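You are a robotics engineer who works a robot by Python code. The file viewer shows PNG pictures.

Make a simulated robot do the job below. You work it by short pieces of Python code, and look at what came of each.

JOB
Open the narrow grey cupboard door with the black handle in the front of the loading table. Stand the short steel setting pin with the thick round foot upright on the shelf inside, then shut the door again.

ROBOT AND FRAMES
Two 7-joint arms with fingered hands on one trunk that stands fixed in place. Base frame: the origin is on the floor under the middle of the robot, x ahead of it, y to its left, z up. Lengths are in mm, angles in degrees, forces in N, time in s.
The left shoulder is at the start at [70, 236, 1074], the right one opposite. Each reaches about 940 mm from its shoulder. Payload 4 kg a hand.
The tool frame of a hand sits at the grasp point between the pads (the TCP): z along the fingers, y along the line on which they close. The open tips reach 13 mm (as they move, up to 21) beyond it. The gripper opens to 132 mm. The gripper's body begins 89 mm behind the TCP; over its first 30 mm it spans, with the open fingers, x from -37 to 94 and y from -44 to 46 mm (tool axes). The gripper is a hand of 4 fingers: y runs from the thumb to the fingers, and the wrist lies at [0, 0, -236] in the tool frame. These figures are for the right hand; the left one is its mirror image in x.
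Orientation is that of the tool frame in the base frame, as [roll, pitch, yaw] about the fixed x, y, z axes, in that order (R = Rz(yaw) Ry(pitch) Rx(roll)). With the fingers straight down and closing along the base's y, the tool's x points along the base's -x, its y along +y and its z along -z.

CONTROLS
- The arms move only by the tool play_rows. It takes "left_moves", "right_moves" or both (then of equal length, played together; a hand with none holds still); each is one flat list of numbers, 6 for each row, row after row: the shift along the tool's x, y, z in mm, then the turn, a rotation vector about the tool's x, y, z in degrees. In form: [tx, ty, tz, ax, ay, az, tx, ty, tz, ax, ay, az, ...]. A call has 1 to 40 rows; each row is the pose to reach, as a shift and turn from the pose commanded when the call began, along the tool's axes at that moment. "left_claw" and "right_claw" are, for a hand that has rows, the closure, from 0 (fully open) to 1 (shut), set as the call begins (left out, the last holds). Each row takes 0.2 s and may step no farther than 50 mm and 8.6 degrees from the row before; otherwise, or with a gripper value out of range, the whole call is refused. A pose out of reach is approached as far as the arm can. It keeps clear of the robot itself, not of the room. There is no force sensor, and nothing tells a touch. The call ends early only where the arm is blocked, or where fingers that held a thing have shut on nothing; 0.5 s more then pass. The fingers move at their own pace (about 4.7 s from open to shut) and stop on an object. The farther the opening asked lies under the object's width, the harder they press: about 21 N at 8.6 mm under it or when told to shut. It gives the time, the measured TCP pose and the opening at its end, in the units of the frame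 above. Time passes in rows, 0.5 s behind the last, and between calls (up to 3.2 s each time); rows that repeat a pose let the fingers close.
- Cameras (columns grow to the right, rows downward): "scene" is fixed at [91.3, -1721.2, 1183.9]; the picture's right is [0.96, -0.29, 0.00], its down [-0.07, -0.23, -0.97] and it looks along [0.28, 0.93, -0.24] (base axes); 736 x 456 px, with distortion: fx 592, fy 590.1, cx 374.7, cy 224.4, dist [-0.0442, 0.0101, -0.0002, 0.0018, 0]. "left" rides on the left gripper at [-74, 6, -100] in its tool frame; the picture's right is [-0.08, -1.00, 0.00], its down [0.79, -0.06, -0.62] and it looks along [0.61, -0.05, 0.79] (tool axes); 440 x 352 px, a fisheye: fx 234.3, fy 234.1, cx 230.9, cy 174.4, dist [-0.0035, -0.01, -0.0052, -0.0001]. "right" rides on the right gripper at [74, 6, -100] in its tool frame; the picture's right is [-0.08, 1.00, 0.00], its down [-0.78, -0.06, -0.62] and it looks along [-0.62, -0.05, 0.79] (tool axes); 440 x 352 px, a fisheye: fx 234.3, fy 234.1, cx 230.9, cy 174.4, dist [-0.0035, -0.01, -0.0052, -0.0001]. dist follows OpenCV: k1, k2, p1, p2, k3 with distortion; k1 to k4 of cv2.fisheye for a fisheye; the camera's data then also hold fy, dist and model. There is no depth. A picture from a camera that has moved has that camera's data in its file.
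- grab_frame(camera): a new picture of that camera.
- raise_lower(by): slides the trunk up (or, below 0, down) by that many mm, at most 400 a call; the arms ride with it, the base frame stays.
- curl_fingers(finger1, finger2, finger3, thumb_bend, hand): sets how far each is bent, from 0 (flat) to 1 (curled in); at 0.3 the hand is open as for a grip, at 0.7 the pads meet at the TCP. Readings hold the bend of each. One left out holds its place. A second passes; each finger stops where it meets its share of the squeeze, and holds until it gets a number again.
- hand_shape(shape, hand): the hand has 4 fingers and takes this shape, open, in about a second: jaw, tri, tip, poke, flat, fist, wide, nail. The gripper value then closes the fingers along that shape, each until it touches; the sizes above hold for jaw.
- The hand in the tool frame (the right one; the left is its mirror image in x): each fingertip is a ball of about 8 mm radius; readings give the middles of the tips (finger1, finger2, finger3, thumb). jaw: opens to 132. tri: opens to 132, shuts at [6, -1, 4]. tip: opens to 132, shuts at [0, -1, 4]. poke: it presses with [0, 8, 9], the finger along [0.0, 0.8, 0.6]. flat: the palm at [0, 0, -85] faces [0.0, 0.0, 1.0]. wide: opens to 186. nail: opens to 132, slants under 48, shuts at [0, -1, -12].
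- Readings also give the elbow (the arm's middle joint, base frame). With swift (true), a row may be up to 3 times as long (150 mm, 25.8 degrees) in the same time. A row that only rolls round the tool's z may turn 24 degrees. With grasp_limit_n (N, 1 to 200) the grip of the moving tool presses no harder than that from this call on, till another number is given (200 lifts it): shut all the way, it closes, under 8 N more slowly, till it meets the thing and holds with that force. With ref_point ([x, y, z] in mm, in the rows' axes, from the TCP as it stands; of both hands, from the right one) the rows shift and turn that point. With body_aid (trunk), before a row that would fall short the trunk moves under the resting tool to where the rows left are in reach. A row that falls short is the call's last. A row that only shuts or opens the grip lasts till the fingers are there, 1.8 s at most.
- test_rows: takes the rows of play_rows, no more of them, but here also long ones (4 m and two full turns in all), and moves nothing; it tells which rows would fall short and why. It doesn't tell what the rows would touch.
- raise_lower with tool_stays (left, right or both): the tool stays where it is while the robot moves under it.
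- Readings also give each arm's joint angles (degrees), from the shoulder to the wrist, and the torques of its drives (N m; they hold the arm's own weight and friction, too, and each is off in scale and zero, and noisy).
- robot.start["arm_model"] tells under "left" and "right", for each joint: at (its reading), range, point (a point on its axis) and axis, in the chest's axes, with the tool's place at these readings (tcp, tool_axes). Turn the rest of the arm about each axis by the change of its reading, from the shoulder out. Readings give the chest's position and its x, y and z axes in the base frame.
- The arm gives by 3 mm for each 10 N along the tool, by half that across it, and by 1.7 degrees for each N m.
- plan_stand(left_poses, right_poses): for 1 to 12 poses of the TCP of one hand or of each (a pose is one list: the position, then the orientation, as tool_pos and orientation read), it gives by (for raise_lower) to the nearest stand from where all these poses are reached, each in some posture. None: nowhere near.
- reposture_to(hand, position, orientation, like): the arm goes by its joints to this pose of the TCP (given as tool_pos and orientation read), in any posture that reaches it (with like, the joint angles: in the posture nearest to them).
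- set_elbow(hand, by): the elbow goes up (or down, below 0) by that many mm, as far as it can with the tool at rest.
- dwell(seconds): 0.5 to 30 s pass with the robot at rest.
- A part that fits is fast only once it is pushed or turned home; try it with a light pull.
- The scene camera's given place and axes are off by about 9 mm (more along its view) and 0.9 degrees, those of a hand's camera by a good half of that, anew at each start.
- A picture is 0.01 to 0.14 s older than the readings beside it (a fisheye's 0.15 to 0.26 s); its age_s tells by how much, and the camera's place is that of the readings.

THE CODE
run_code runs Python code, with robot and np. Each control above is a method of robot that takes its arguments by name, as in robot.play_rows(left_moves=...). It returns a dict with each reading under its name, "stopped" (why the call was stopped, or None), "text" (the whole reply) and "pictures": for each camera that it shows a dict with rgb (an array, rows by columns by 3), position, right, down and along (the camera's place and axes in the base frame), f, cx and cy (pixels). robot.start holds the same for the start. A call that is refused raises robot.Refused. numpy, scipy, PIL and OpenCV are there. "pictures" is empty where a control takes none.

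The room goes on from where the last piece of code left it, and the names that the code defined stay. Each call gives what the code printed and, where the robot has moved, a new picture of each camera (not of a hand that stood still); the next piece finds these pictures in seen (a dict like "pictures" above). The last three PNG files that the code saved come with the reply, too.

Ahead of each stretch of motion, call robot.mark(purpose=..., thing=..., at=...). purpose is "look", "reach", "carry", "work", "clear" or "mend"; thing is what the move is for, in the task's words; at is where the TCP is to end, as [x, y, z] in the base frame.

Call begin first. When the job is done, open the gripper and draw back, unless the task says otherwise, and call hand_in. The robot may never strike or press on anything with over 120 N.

Request:
begin()

```text
The code runs in /workdir/runs/start0.
time_s: 0.0
left_tool_pos: [543.4, 134.6, 1057.8]
left_orientation: [179.9, -0.2, -180.0]
left_gripper_width: 131.8
left_shape: jaw
left_bend: [0.3, 0.3, 0.3, 0.3]
left_fingertips: [[-22.8, 74.9, 5.0], [0.6, 74.0, 4.9], [23.0, 74.4, 4.8], [0.1, -76.3, 4.2]]
left_joint angles: [143.2, 14.7, -124.7, 82.0, -83.7, 52.2, -126.1]
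left_joint torques: [19.66, 2.86, 5.33, -5.05, -0.13, 0.01, 0.15]
left_elbow: [290.9, 296.9, 1335.9]
right_tool_pos: [508.2, -417.6, 1057.0]
right_orientation: [180.0, -0.1, -180.0]
right_gripper_width: 131.7
right_shape: jaw
right_bend: [0.3, 0.3, 0.3, 0.3]
right_fingertips: [[23.1, 74.6, 5.0], [-0.2, 74.3, 5.2], [-22.8, 74.3, 5.3], [0.5, -75.2, 3.6]]
right_joint angles: [-21.7, 146.4, 23.1, 84.7, -83.7, 51.5, 20.9]
right_joint torques: [15.13, 8.14, 4.78, -6.75, -0.05, 0.11, 0.01]
right_elbow: [205.5, -418.3, 1338.5]
trunk travel left (down, up): [-553.0, 387.0]
chest position: [2.8, -1.2, 1074.1]
chest axes: [[1.0, -0.0002, -0.0034], [0.0002, 1.0, 0.0009], [0.0034, -0.0009, 1.0]]
at 0 s; pictures: scene, right, left
```

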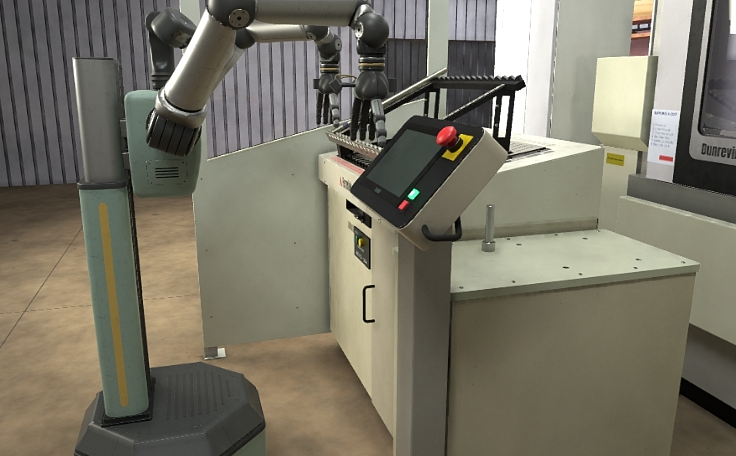

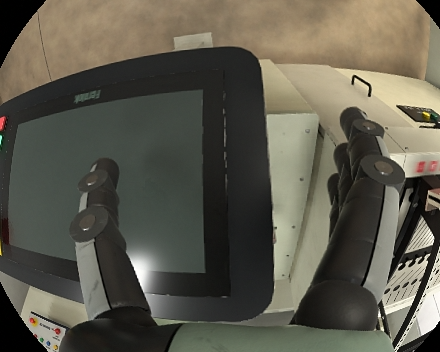

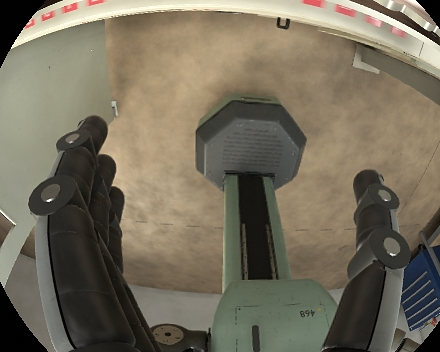

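```python
import cv2, json
from PIL import Image
S=robot.start
print(S.keys())
print(S['arm_model'])
for k,p in S['pictures'].items():
    print(k,{a:b for a,b in p.items() if a!='rgb'})
def save(p,name,box=None,sc=3):
    im=p['rgb'] if isinstance(p,dict) else p
    if box: im=im[box[1]:box[3],box[0]:box[2]]
    im=cv2.resize(np.ascontiguousarray(im),None,fx=sc,fy=sc,interpolation=cv2.INTER_CUBIC)
    Image.fromarray(im).save(name)
save(S['pictures']['scene'],'a.png',sc=2)
save(S['pictures']['scene'],'b.png',(300,150,560,456),sc=4)
save(S['pictures']['right'],'c.png',sc=3)
```

```text
dict_keys(['stopped', 'text', 'time_s', 'left_tool_pos', 'left_orientation', 'left_gripper_width', 'left_shape', 'left_bend', 'left_fingertips', 'left_joint angles', 'left_joint torques', 'left_elbow', 'right_tool_pos', 'right_orientation', 'right_gripper_width', 'right_shape', 'right_bend', 'right_fingertips', 'right_joint angles', 'right_joint torques', 'right_elbow', 'trunk travel left (down, up)', 'chest position', 'chest axes', 'pictures', 'arm_model'])
{'left': {'at': [143.19, 14.67, -124.75, 82.03, -83.7, 52.2, -126.1], 'range': [[-66.0, 170.0], [-23.0, 147.0], [-147.0, 147.0], [2.0, 144.0], [-84.0, 84.0], [-115.0, 115.0], [-172.0, 172.0]], 'point': [[66.4, 163.2, 0.4], [66.4, 236.5, 0.3], [126.5, 262.9, 81.2], [285.1, 299.7, 264.5], [484.3, 100.3, 271.8], [534.7, 136.8, 223.9], [535.0, 136.8, 168.9]], 'axis': [[0.0, -1.0, 0.0009], [-0.8026, 0.0005, 0.5965], [-0.5771, -0.2539, -0.7762], [0.5734, 0.5508, -0.6065], [-0.4908, -0.3617, -0.7926], [-0.5891, 0.8081, -0.004], [-0.0056, 0.0008, 1.0]], 'slides': [False, False, False, False, False, False, False], 'tcp': [536.0, 136.6, -12.4], 'tool_axes': [[-1.0, 0.0002, -0.0056], [0.0002, 1.0, -0.0008], [0.0056, -0.0008, -1.0]]}, 'right': {'at':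 [-21.72, 146.39, 23.15, 84.69, -83.71, 51.51, 20.91], 'range': [[-66.0, 170.0], [-23.0, 147.0], [-147.0, 147.0], [2.0, 144.0], [-84.0, 84.0], [-115.0, 115.0], [-172.0, 172.0]], 'point': [[66.4, -161.3, 0.6], [66.4, -234.6, 0.7], [98.2, -292.2, 81.5], [201.9, -416.3, 265.8], [477.5, -357.6, 272.8], [499.7, -415.0, 224.1], [500.1, -415.0, 169.1]], 'axis': [[0.0, -1.0, 0.0009], [-0.9303, 0.0003, 0.3669], [0.3056, -0.5528, 0.7753], [-0.179, 0.7663, 0.617], [0.2176, -0.5807, 0.7845], [0.9341, 0.357, 0.0051], [0.0058, -0.0008, -1.0]], 'slides': [False, False, False, False, False, False, False], 'tcp': [501.1, -415.2, -12.2], 'tool_axes': [[-1.0, 0.0, -0.0058], [0.0, 1.0, -0.0008], [0.0058, -0.0008, -1.0]]}}
scene {'position': array([   91.3, -1721.2,  1183.9]), 'right': array([ 0.9572, -0.2893,  0.    ]), 'down': array([-0.0704, -0.2331, -0.9699]), 'along': array([ 0.2806,  0.9284, -0.2435]), 'f': 592.0, 'cx': 374.7, 'cy': 224.4, 'fy': 590.1, 'dist': array([-0.0442,  0.0101, -0.0002,  0.0018,  0.    ]), 'model': 'radial', 'age_s': 0.052}
right {'position': array([ 435.4, -410.8, 1158.7]), 'right': array([7.78e-02, 9.97e-01, 3.00e-04]), 'down': array([ 0.7857, -0.0615,  0.6156]), 'along': array([ 0.6137, -0.0477, -0.7882]), 'f': 234.3, 'cx': 230.9, 'cy': 174.4, 'fy': 234.1, 'dist': array([-0.0035, -0.01  , -0.0052, -0.0001]), 'model': 'fisheye', 'age_s': 0.247}
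left {'position': array([ 616.7,  139.9, 1158.8]), 'right': array([ 7.610e-02, -9.971e-01, -7.000e-04]), 'down': array([-0.784 , -0.0602,  0.6177]), 'along': array([-0.6161, -0.0466, -0.7863]), 'f': 234.3, 'cx': 230.9, 'cy': 174.4, 'fy': 234.1, 'dist': array([-0.0035, -0.01  , -0.0052, -0.0001]), 'model': 'fisheye', 'age_s': 0.174}
at 0 s; pictures: a.png, b.png, c.png
```

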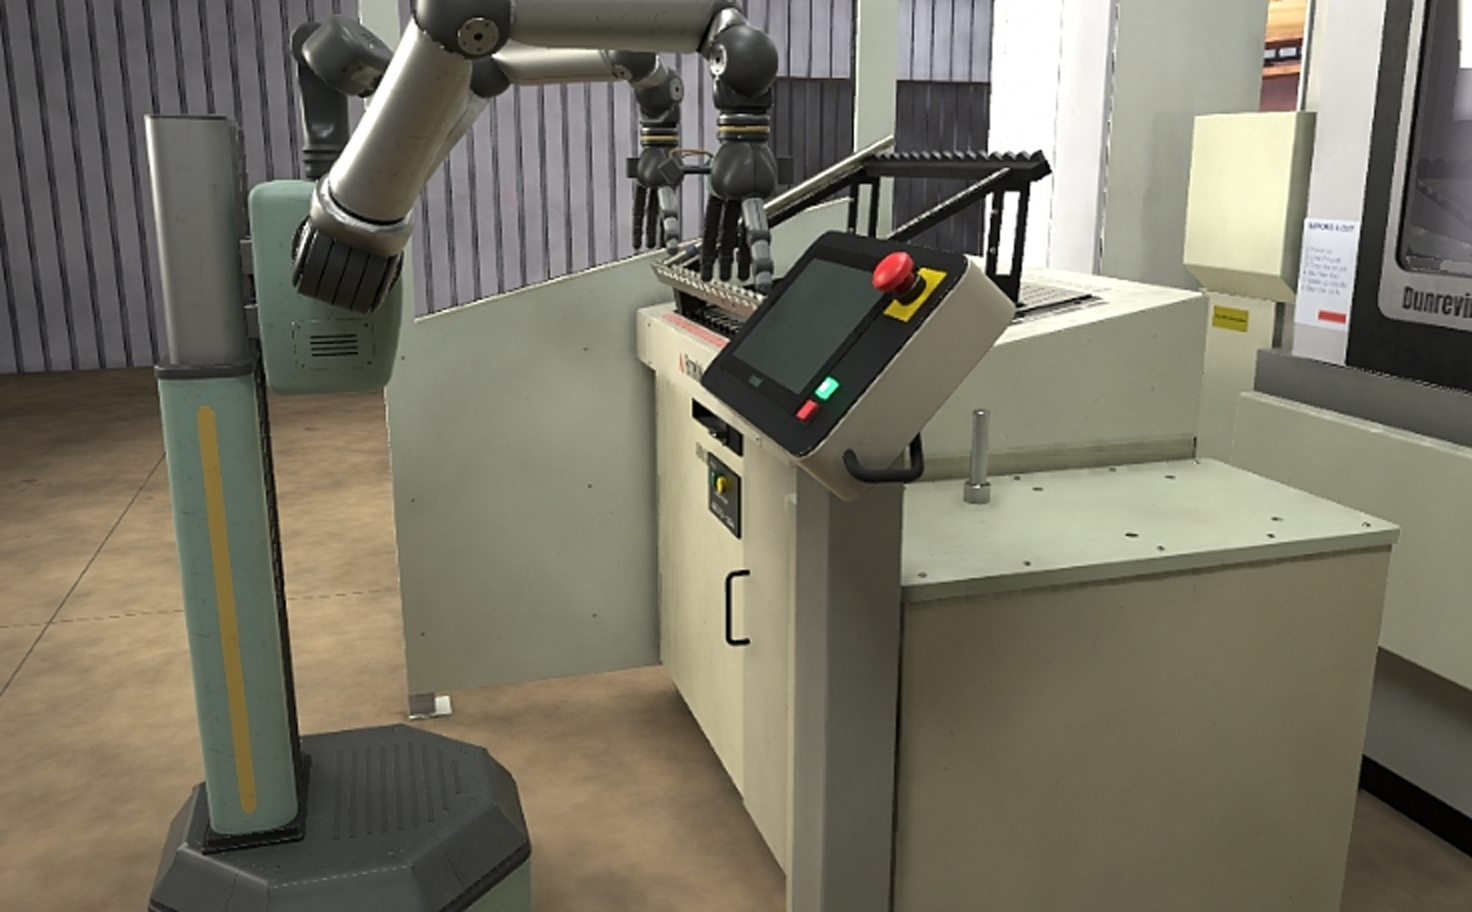

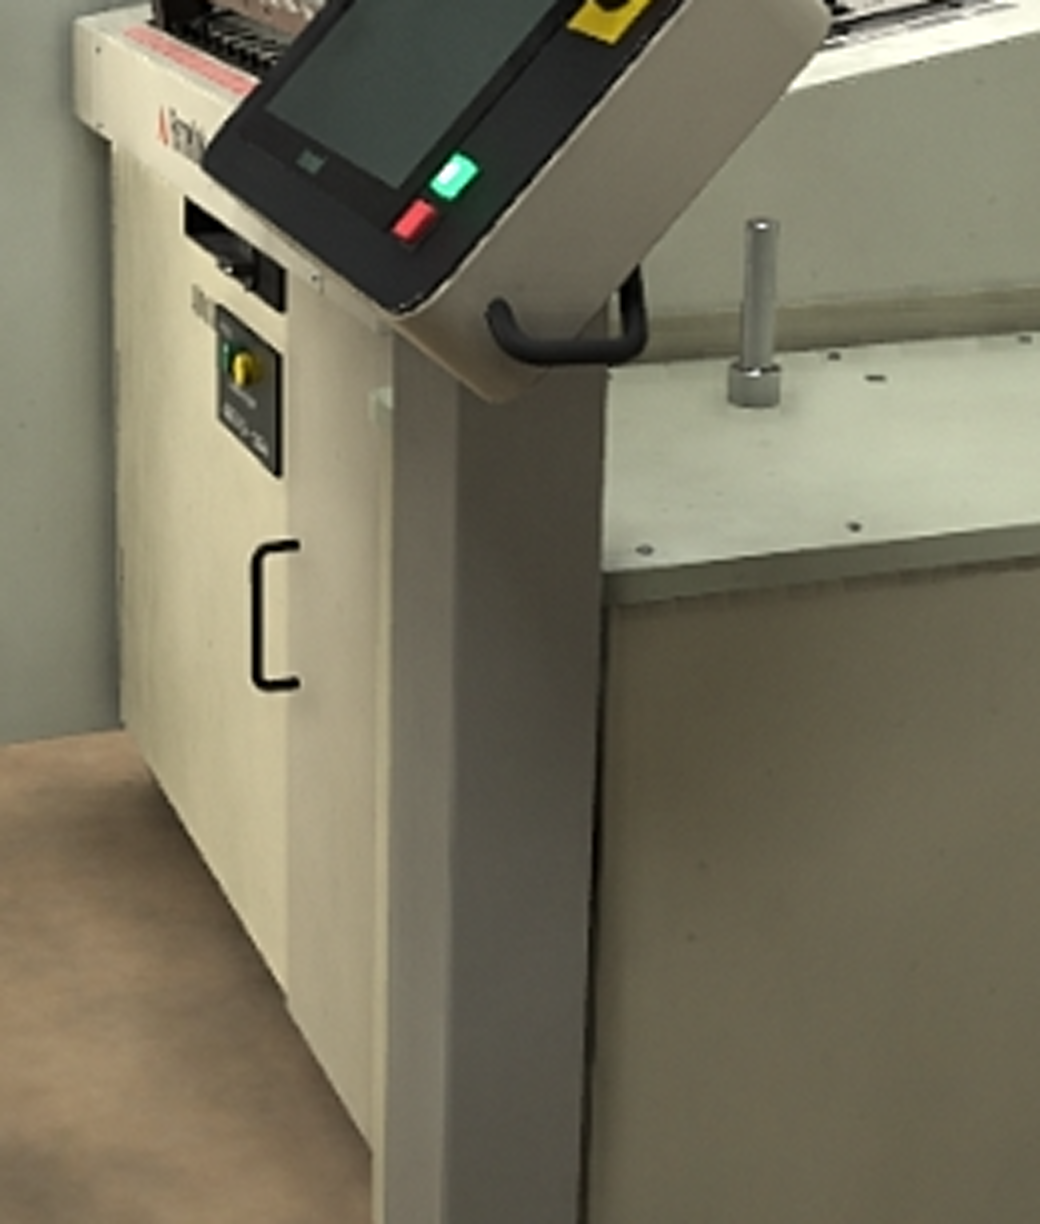

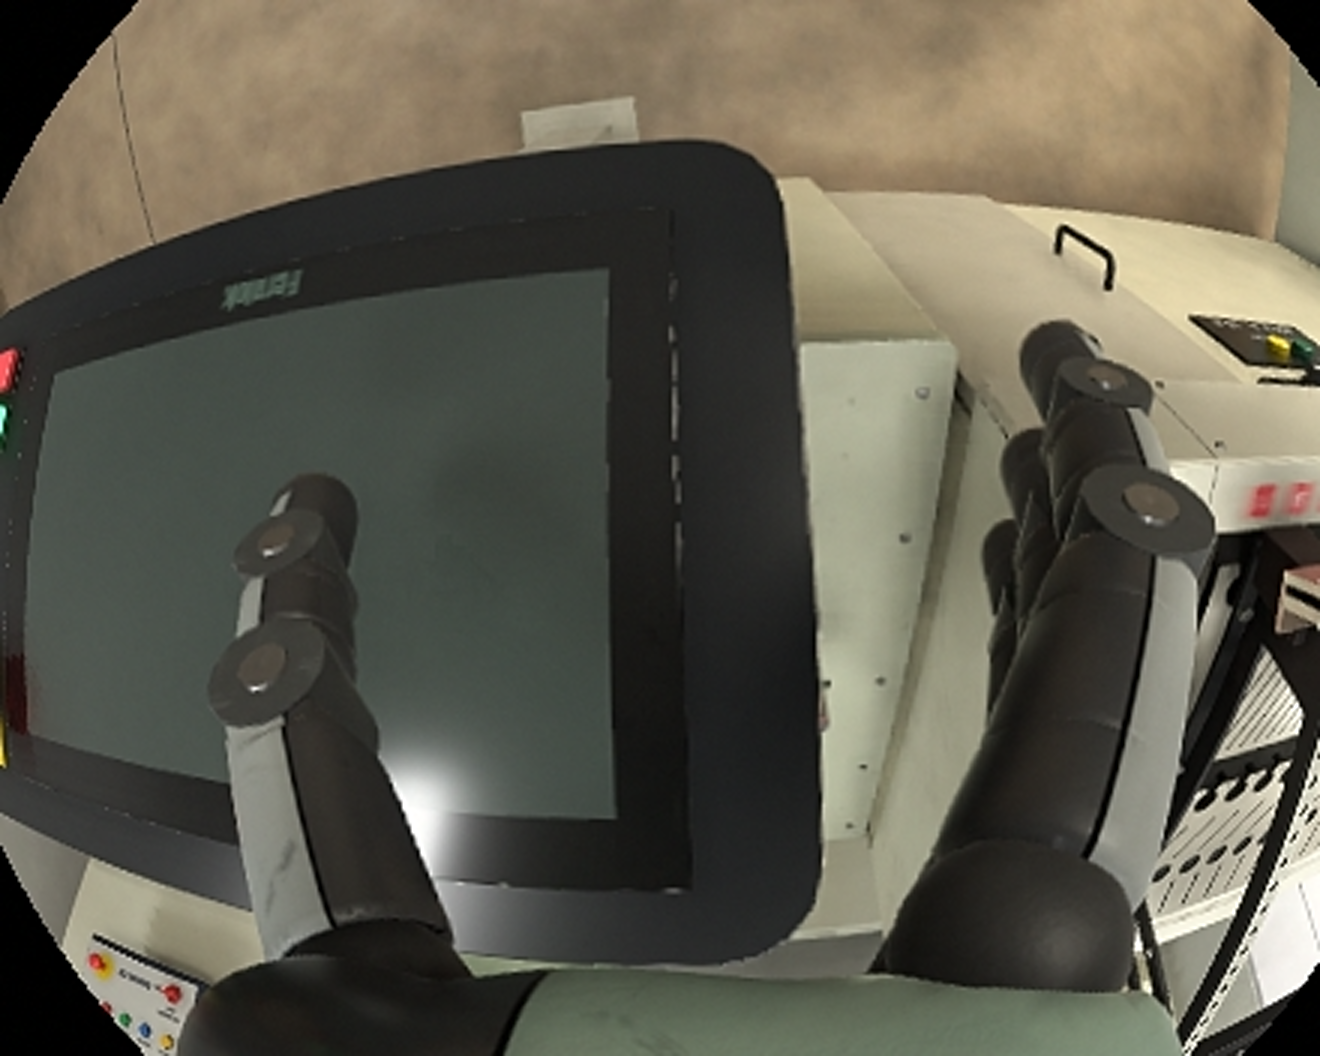

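```python
from scipy.spatial.transform import Rotation as Rot, Slerp
np.set_printoptions(precision=1,suppress=True,linewidth=160)
def KM(p): return np.array([[p['f'],0,p['cx']],[0,p.get('fy',p['f']),p['cy']],[0,0,1.]])
def ray(p,u,v):
    pt=np.array([[[u,v]]],float)
    if p['model']=='fisheye':
        x=(u-p['cx'])/p['f']; y=(v-p['cy'])/p['fy']; td=np.hypot(x,y); k=p['dist']; t=td
        for i in range(20): t=td/(1+k[0]*t**2+k[1]*t**4+k[2]*t**6+k[3]*t**8)
        c=np.array([np.sin(t)*x/max(td,1e-9),np.sin(t)*y/max(td,1e-9),np.cos(t)])
    else:
        n=cv2.undistortPoints(pt,KM(p),np.array(p['dist']))[0,0]; c=np.array([n[0],n[1],1])
    d=c[0]*np.array(p['right'])+c[1]*np.array(p['down'])+c[2]*np.array(p['along'])
    return np.array(p['position'],float),d/np.linalg.norm(d)
def proj(p,X):
    X=np.atleast_2d(np.array(X,float))-p['position']
    c=np.stack([X@p['right'],X@p['down'],X@p['along']],1)
    if p['model']=='fisheye':
        r=np.hypot(c[:,0],c[:,1]); t=np.arctan2(r,c[:,2]); k=p['dist']
        td=t*(1+k[0]*t**2+k[1]*t**4+k[2]*t**6+k[3]*t**8)
        return np.stack([p['cx']+p['f']*td*c[:,0]/r,p['cy']+p['fy']*td*c[:,1]/r],1)
    return cv2.projectPoints(c,np.zeros(3),np.zeros(3),KM(p),np.array(p['dist']))[0][:,0]
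def tri(*obs):
    A=np.zeros((3,3));b=np.zeros(3);R=[ray(*o) for o in obs]
    for o,d in R:
        M=np.eye(3)-np.outer(d,d);A+=M;b+=M@o
    X=np.linalg.solve(A,b)
    return X,np.array([np.linalg.norm(np.cross(X-o,d)) for o,d in R])
def hit(p,u,v,ax,val):
    o,d=ray(p,u,v); return o+d*(val-o[ax])/d[ax]
sc0,r0,l0=[S['pictures'][k] for k in('scene','right','left')]
def z(u,v,sc,x0=0,y0=0): return (x0+(u+.5)/sc-.5,y0+(v+.5)/sc-.5)
B=lambda u,v:(sc0,*z(u,v,4,300,150)); C=lambda u,v:(r0,*z(u,v,3)); A=lambda u,v:(sc0,*z(u,v,2))
print('handle top root',tri(B(297,545),C(1108,288)))
print('handle bot root',tri(B(297,683),C(1057,252)))
print('handle top out',tri(B(257,550),C(1112,255)))
print('handle bot out',tri(B(258,686),C(1063,228)))
print('door bottom left',tri(B(287,1003),C(985,197)))
print('screen bl',tri(A(733,355),C(610,268)))
print('screen tl',tri(A(813,259),C(616,818)))
print('screen br',tri(A(800,394),C(54,374)))
print('screen tr',tri(A(884,279),C(28,735)))
print('table corner',tri(B(372,393),C(950,343)))
save(l0,'a.png',sc=3)
save(sc0,'b.png',(440,180,560,280),sc=8)
```

```text
handle top root (array([630.2,   4.8, 528.3]), array([19.5, 19.5]))
handle bot root (array([629.4,   2.8, 408.1]), array([19.4, 19.4]))
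handle top out (array([595.6,   5.7, 526. ]), array([18.2, 18.2]))
handle bot out (array([598.8,   9.1, 405.9]), array([20.1, 20.1]))
door bottom left (array([630.8,  34. ,  93.9]), array([20.6, 20.6]))
screen bl (array([ 476.1, -434.9,  963.8]), array([16.4, 16.4]))
screen tl (array([ 561. , -436.3, 1077.3]), array([12.4, 12.4]))
screen br (array([ 472.1, -669.6,  965.6]), array([14., 14.]))
screen tr (array([ 558.9, -645. , 1075.5]), array([12.4, 12.4]))
table corner (array([ 605.4, -249.5,  732.8]), array([18.3, 18.3]))
at 0 s; pictures: a.png, b.png
```

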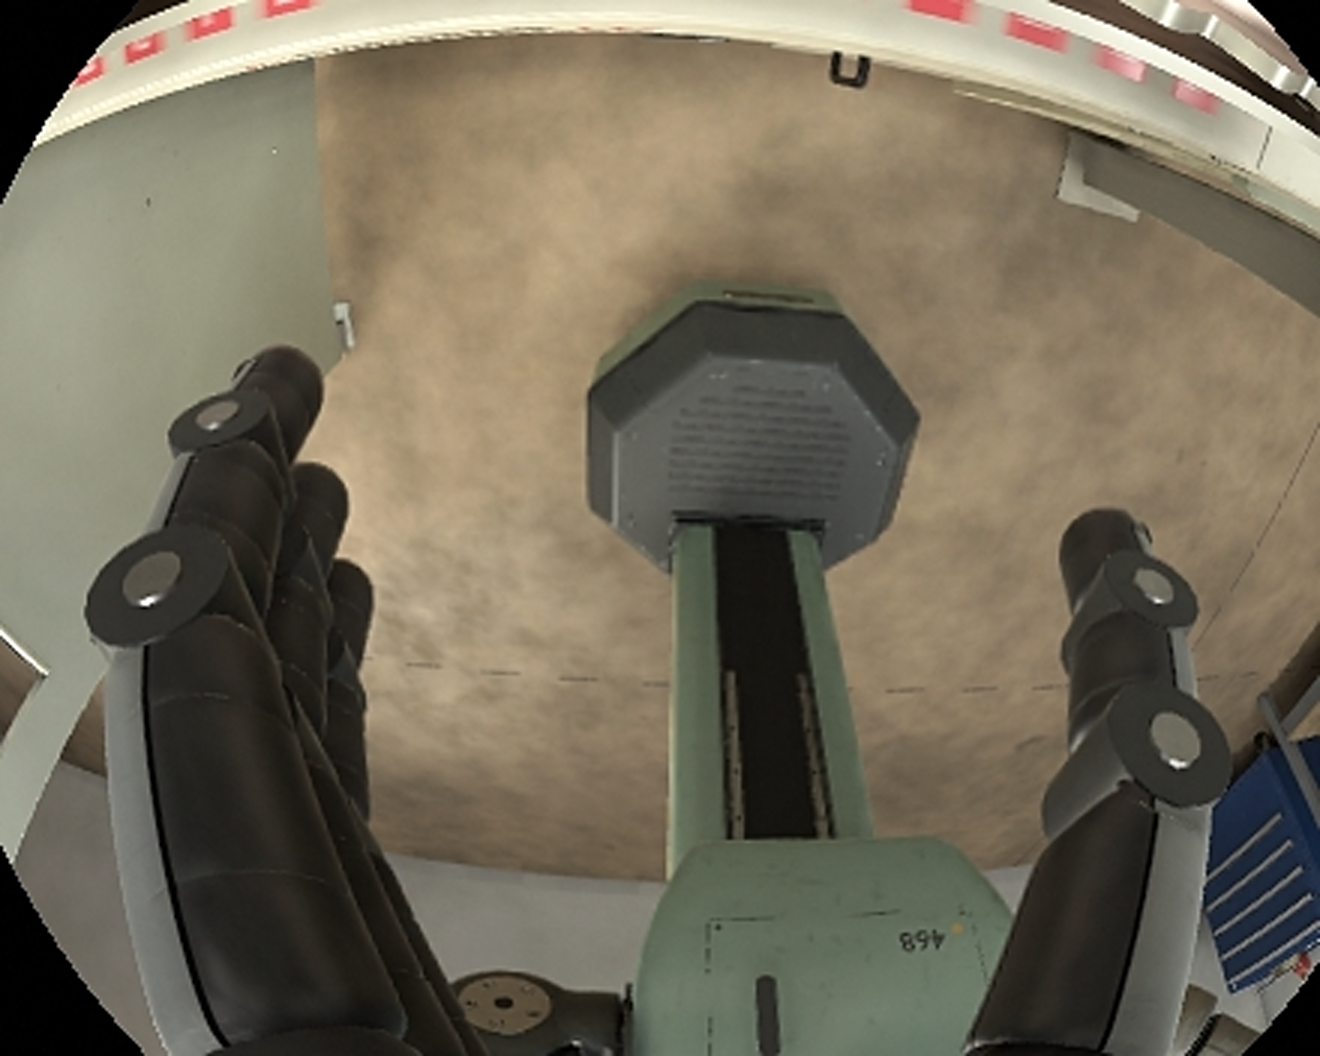

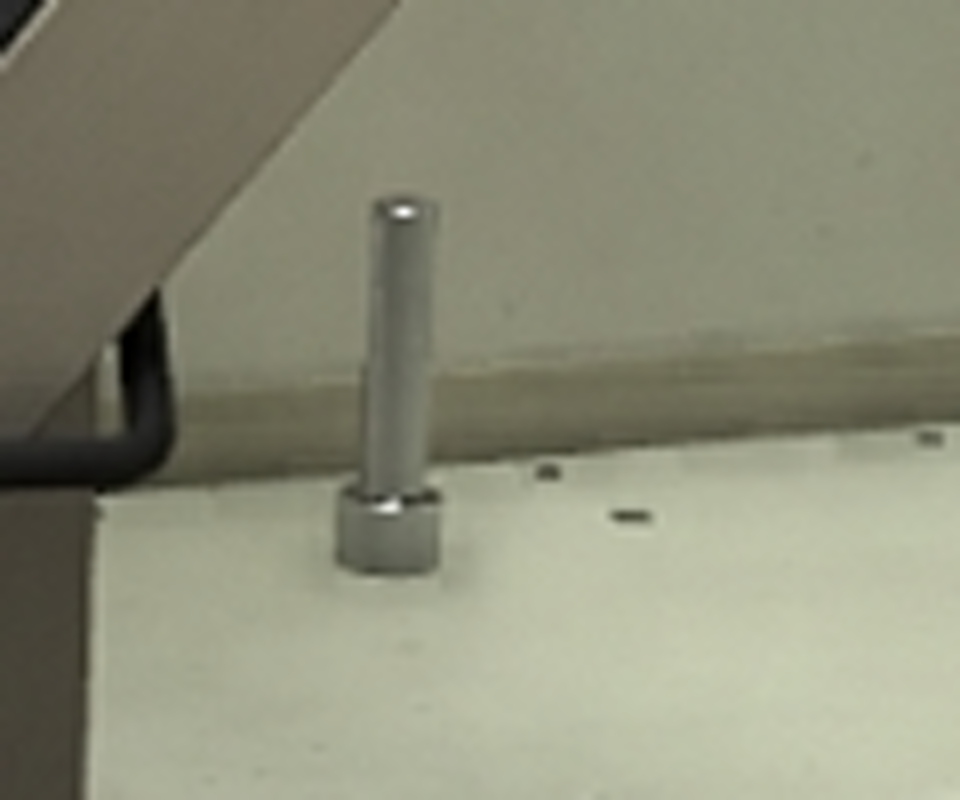

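```python
def Rm(o): return Rot.from_euler('xyz',o,degrees=True).as_matrix()
def tips(st,h): return np.array(st[h+'_tool_pos'])+np.array(st[h+'_fingertips'])@Rm(st[h+'_orientation']).T
def over(p,name,pts=(),box=None,sc=3,lines=()):
    im=p['rgb']; x0=y0=0
    if box: im=im[box[1]:box[3],box[0]:box[2]];x0,y0=box[:2]
    im=cv2.resize(np.ascontiguousarray(im),None,fx=sc,fy=sc,interpolation=cv2.INTER_CUBIC)
    f=lambda q:(int(round((q[0]-x0+.5)*sc-.5)),int(round((q[1]-y0+.5)*sc-.5)))
    if len(pts):
        for q in proj(p,pts): cv2.circle(im,f(q),3,(255,0,0),-1)
    for a,b in lines:
        Q=proj(p,np.linspace(np.array(a,float),np.array(b,float),20))
        for i in range(19): cv2.line(im,f(Q[i]),f(Q[i+1]),(0,255,255),1)
    Image.fromarray(im).save(name)
ch=np.array(S['chest position']);ca=np.array(S['chest axes'])
jp=[ch+np.array(q)@ca for h in('left','right') for q in S['arm_model'][h]['point']]
over(sc0,'a.png',np.vstack([tips(S,'left'),tips(S,'right'),jp]),(280,0,440,170),7)
over(r0,'b.png',tips(S,'right'))
over(l0,'c.png',np.vstack([tips(S,'left'),[[0,0,0],[0,0,250]]]))
```

```text
at 0 s; pictures: a.png, b.png, c.png
```

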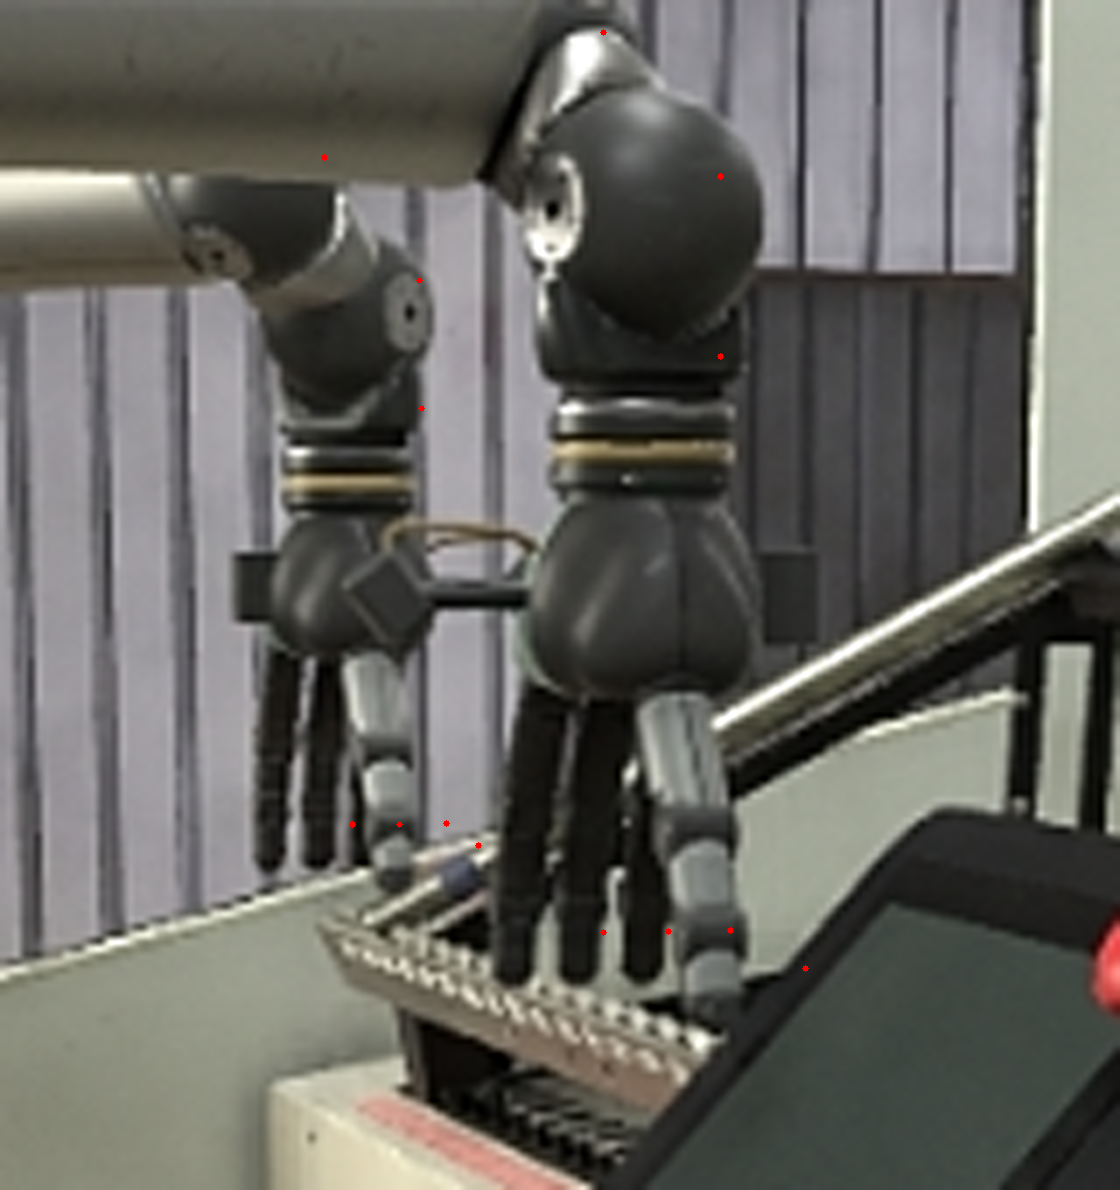

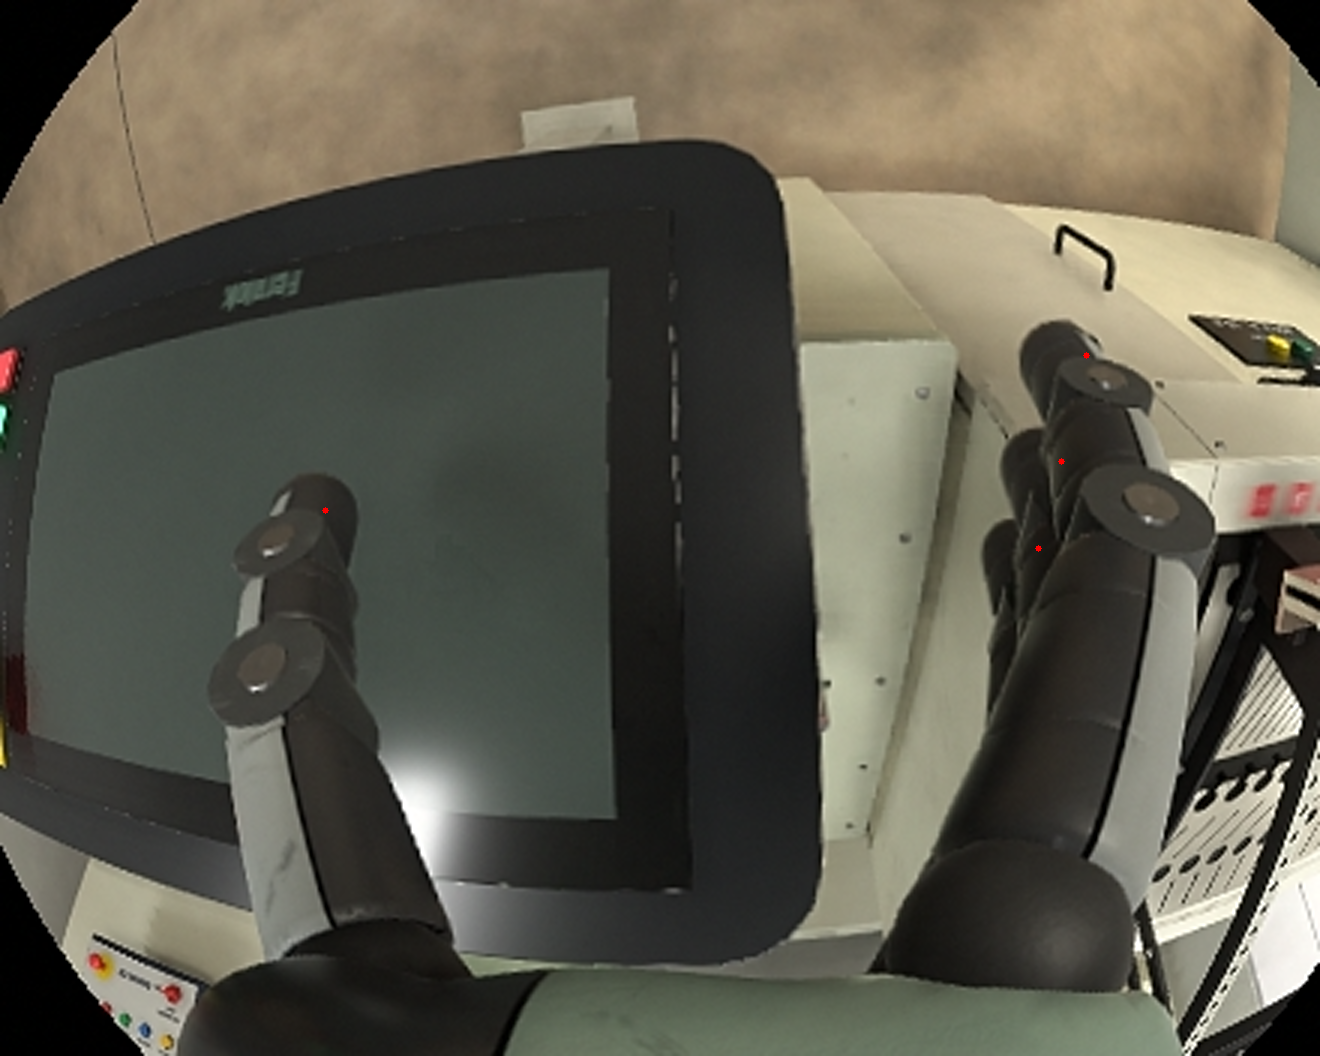

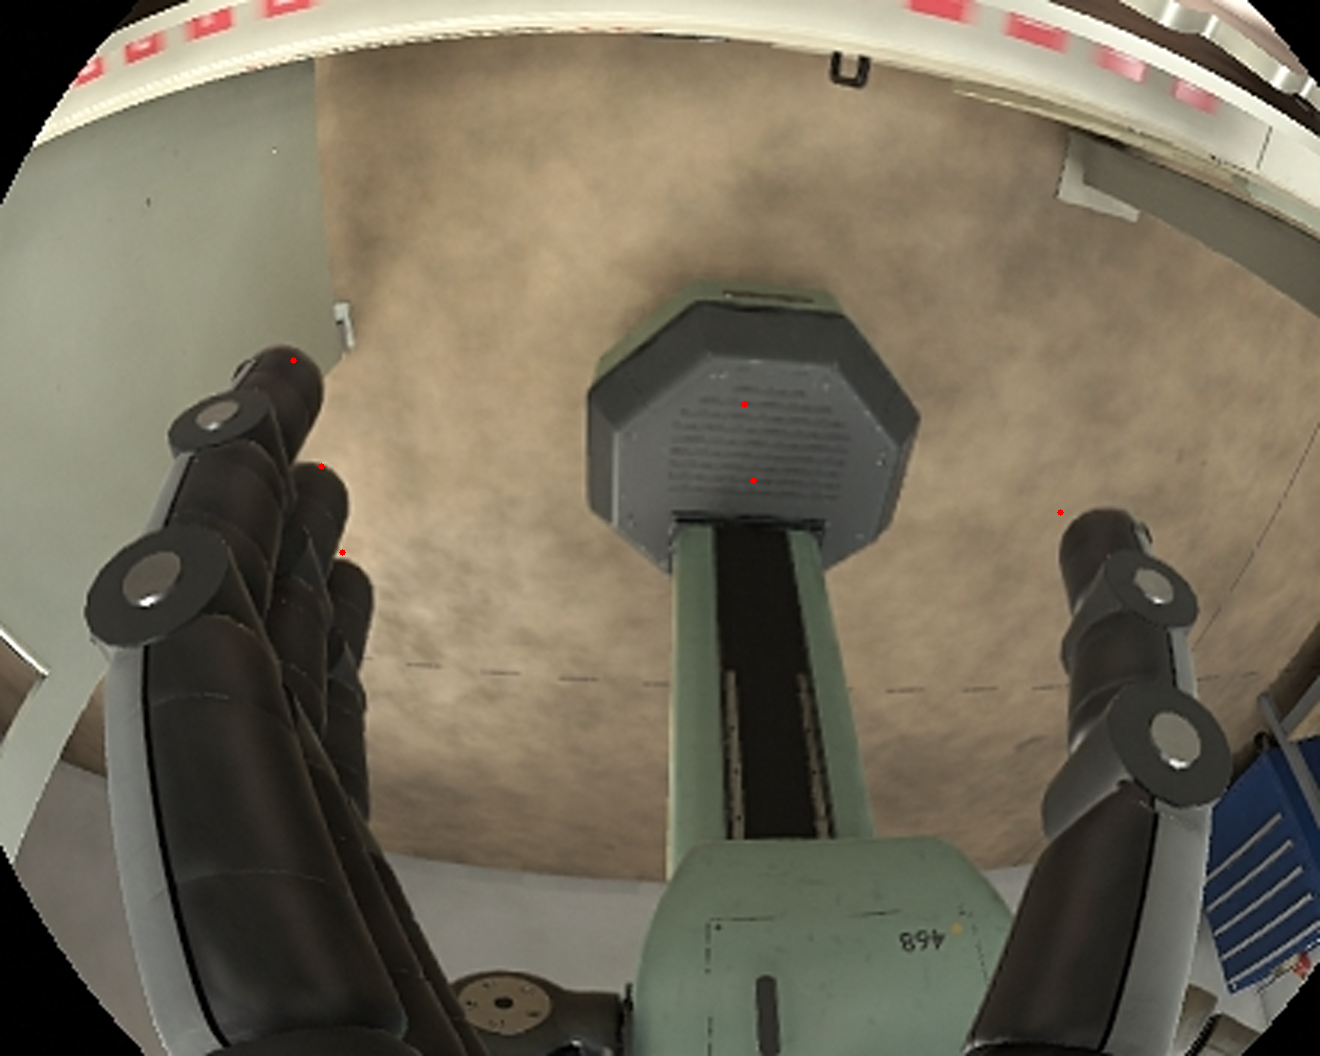

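```python
from scipy.optimize import least_squares
for k in S['pictures']: S['pictures'][k]['name']=k
CAL={k:np.zeros(6) for k in('scene','right','left')}
def cor(p,c=None):
    if c is None: c=CAL[p['name']]
    M=np.stack([p['right'],p['down'],p['along']],1); U,_,Vt=np.linalg.svd(M); M=U@Vt
    q=dict(p); q['position']=p['position']+M@c[:3]; M=M@Rot.from_rotvec(c[3:],degrees=True).as_matrix()
    q['right'],q['down'],q['along']=M.T; return q
L=lambda u,v:(l0,*z(u,v,3)); D=lambda u,v:(sc0,*z(u,v,7,280,0))
nomR=np.array([[23,74.3,5],[0,74.3,5],[-23,74.3,5],[0,-75.7,4]]); nomL=nomR*[-1,1,1]
def tw(st,h,P): return np.array(st[h+'_tool_pos'])+np.array(P)@Rm(st[h+'_orientation']).T
tR=tw(S,'right',nomR);tL=tw(S,'left',nomL)
known=[(D(513,962),tR[0],.5),(D(579,962),tR[1],.5),(D(642,961),tR[2],.5),(D(714,997),tR[3],.7),
(D(318,851),tL[1],.5),(D(270,852),tL[2],.5),(D(393,874),tL[3],.7),
(C(1060,360),tR[0],2),(C(1036,465),tR[1],2),(C(1013,552),tR[2],2),(C(318,513),tR[3],2),
(L(283,386),tL[0],2),(L(313,498),tL[1],2),(L(342,592),tL[2],2),(L(1100,548),tL[3],2)]
free={'h_top_root':[B(297,545),C(1108,288)],'h_bot_root':[B(297,683),C(1057,252)],
'h_top_out':[B(260,550),C(1111,256),L(861,82)],'h_bot_out':[B(261,683),C(1063,229),L(836,78)],
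'door_bl':[B(287,1003),C(985,197)],
'scr_bl':[A(733,355),C(610,268)],'scr_tl':[A(813,259),C(616,818)],'scr_br':[A(800,394),C(54,374)],
'foot':[A(452,712),L(349,302)]}
cons=[lambda P:(P['h_top_root']-P['h_bot_root'])[:2]/1.,lambda P:(P['h_top_out']-P['h_bot_out'])[:2]/1.,lambda P:[(P['scr_bl'][2]-P['scr_br'][2])/1.],lambda P:[(P['foot'][2]-5)/5]]
def ba():
    names=list(free); cams=list(CAL)
    x0=np.concatenate([CAL[k] for k in cams]+[tri(*[(cor(o[0]),o[1],o[2]) for o in free[n]])[0] for n in names])
    def f(x,verb=False):
        c={k:x[6*i:6*i+6] for i,k in enumerate(cams)}; P={n:x[18+3*i:21+3*i] for i,n in enumerate(names)}
        r=[c['scene']/[7,7,12,.7,.7,.7],c['right']/[4,4,5,.45,.45,.45],c['left']/[4,4,5,.45,.45,.45]]
        cache={}
        def cc(p):
            if id(p) not in cache: cache[id(p)]=cor(p,c[p['name']])
            return cache[id(p)]
        for (p,u,v),X,s in known:
            e=(proj(cc(p),X)[0]-[u,v]); r.append(e/s)
            if verb: print('known',p['name'],e)
        for n in names:
            es=[proj(cc(p),P[n])[0]-[u,v] for p,u,v in free[n]]; r+=[e/.7 for e in es]
            if verb: print(n,P[n],np.array(es).ravel())
        for g in cons: r.append(np.array(g(P)))
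        return np.concatenate(r)
    s=least_squares(f,x0,loss='soft_l1',f_scale=2); f(s.x,True)
    for i,k in enumerate(cams): CAL[k]=s.x[6*i:6*i+6]; print(k,CAL[k].round(2).tolist())
    return {n:s.x[18+3*i:21+3*i] for i,n in enumerate(names)}
P=ba()
def H(o,ax,val): return hit(cor(o[0]),o[1],o[2],ax,val)
def T(*obs): return tri(*[(cor(o[0]),o[1],o[2]) for o in obs])
print('table corner',T(B(372,393),C(950,343)))
```

```text
known scene [0.2 0.2]
known scene [-0.1 -0.1]
known scene [-0.  -0.3]
known scene [0.1 0.6]
known scene [-0.1  0.2]
known scene [-0.1  0.2]
known scene [ 0.2 -0.2]
known right [-0.1  0.2]
known right [ 0.8 -0.2]
known right [1.2 0. ]
known right [-1.2  0.7]
known left [0.6 0.4]
known left [-0.1  0. ]
known left [-0.5 -0.8]
known left [-0.8 -0.4]
h_top_root [646.8   3.5 535.3] [-0.1 -0.1 -0.2 -0. ]
h_bot_root [646.8   3.5 413.9] [0.  0.1 0.2 0.1]
h_top_out [614.9   3.8 533.1] [-0.3  0.3  0.   0.8  0.1  0.1]
h_bot_out [615.1   3.8 418.9] [-0.2 -0.2 -0.2 -0.3 -0.1 -0.1]
door_bl [647.1  33.3 101.8] [ 0.2 -0.   0.1 -0.3]
scr_bl [ 490.3 -434.4  967.7] [-0.   0.1  0.   0. ]
scr_tl [ 587.2 -437.6 1077.6] [ 0.4 -0.9  0.  -0.3]
scr_br [ 483.7 -676.7  967.7] [-0.1  0.  -0.   0.1]
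foot [194.6 743.7   3.8] [-0.  -0.2  0.1 -0. ]
scene [8.45, -3.62, -4.26, 0.24, 0.85, 0.31]
right [4.14, -0.81, -2.62, -0.02, 0.01, 0.05]
left [-4.22, -6.71, 9.22, 0.22, -0.01, 0.1]
table corner (array([ 622.8, -246.5,  734.6]), array([0.4, 0.4]))
at 0 s; pictures: none, as the robot has not moved
```

```python
E=lambda u,v:(sc0,*z(u,v,8,440,180))
for zt in (725,735,745):
    pf=H(E(388,560),2,zt); print(zt,'pin foot',pf,'top',H(E(404,208),1,pf[1]),'foot top',H(E(390,497),1,pf[1]))
d=np.dot(pf-cor(sc0)['position'],cor(sc0)['along']); print('dia',64/8*d/592,104/8*d/592)
print('table corners',H(A(1399,527),2,735),H(A(1209,459),2,735),H(A(903,587),2,735))
print('table edge in right',H(C(950,343),2,735),H(C(868,838),2,735),H(C(803,343),2,735))
print('bolts right cam',[H(C(*q),2,735) for q in[(923,393),(905,538),(880,681),(863,767),(849,826),(827,684)]])
print('bolts scene',[H(A(*q),2,735) for q in[(1017,478),(1112,470),(1197,462),(1038,489),(1170,477)]])
print('pin in right cam',(proj(cor(r0),[H(E(388,560),2,735),H(E(388,560),2,735)+[0,0,120]])+.5)*3)
print('door bottom right',H(C(828,192),0,647),H(C(828,192),2,102))
print('door edge',H(C(957,370),0,647),H(C(1005,437),0,647),H(C(975,392),0,647))
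print('door left edge top',H(C(1235,380),0,647),H(B(290,270),0,647))
print('post foot', H(C(522,112),2,5),H(C(634,97),2,5),H(L(1058,197),2,5),H(L(1137,220),2,5),H(L(1085,180),2,10))
print('beam',T(B(316,278),C(1160,385)))
save(r0,'a.png',(280,60,440,230),7)
save(r0,'b.png',(250,190,330,300),8)
```

```text
725 pin foot [ 880.4 -314.1  725. ] top [ 880.3 -314.1  850.7] foot top [ 880.  -314.1  747.9]
735 pin foot [ 863.5 -344.6  735. ] top [ 863.4 -344.6  858. ] foot top [ 863.2 -344.6  757.4]
745 pin foot [ 846.7 -375.   745. ] top [ 846.6 -375.   865.3] foot top [ 846.3 -375.   766.9]
dia 21.314294391684108 34.635728386486676
table corners [1313.8 -624.4  735. ] [1314.7 -256.   735. ] [ 624.6 -623.2  735. ]
table edge in right [ 623.1 -246.7  735. ] [1328.7 -236.8  735. ] [ 620.  -348.8  735. ]
bolts right cam [array([ 661.3, -263. ,  735. ]), array([ 792.4, -263.6,  735. ]), array([ 973.8, -265.6,  735. ]), array([1133.4, -266.1,  735. ]), array([1284.3, -267.9,  735. ]), array([ 971.3, -318.7,  735. ])]
bolts scene [array([ 973.5, -262.2,  735. ]), array([1132. , -266.3,  735. ]), array([1284.7, -265.8,  735. ]), array([ 971.4, -323.7,  735. ]), array([1189.4, -327.3,  735. ])]
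pin in right cam [[804.8 608.4]
 [822.5 721.2]]
door bottom right [ 647.  -219.7   95.3] [ 645.7 -220.9  102. ]
door edge [ 647.  -236.8  728.6] [ 647.  -235.7  820.3] [ 647.  -235.   762.3]
door left edge top [647.   21.4 739.6] [647.   20.  760.9]
post foot [ 485.1 -682.3    5. ] [ 486.1 -502.5    5. ] [ 492.  -498.2    5. ] [ 492.9 -679.1    5. ] [ 537.  -542.1   10. ]
beam (array([631. , -96.9, 782.1]), array([0.4, 0.4]))
at 0 s; pictures: a.png, b.png
```

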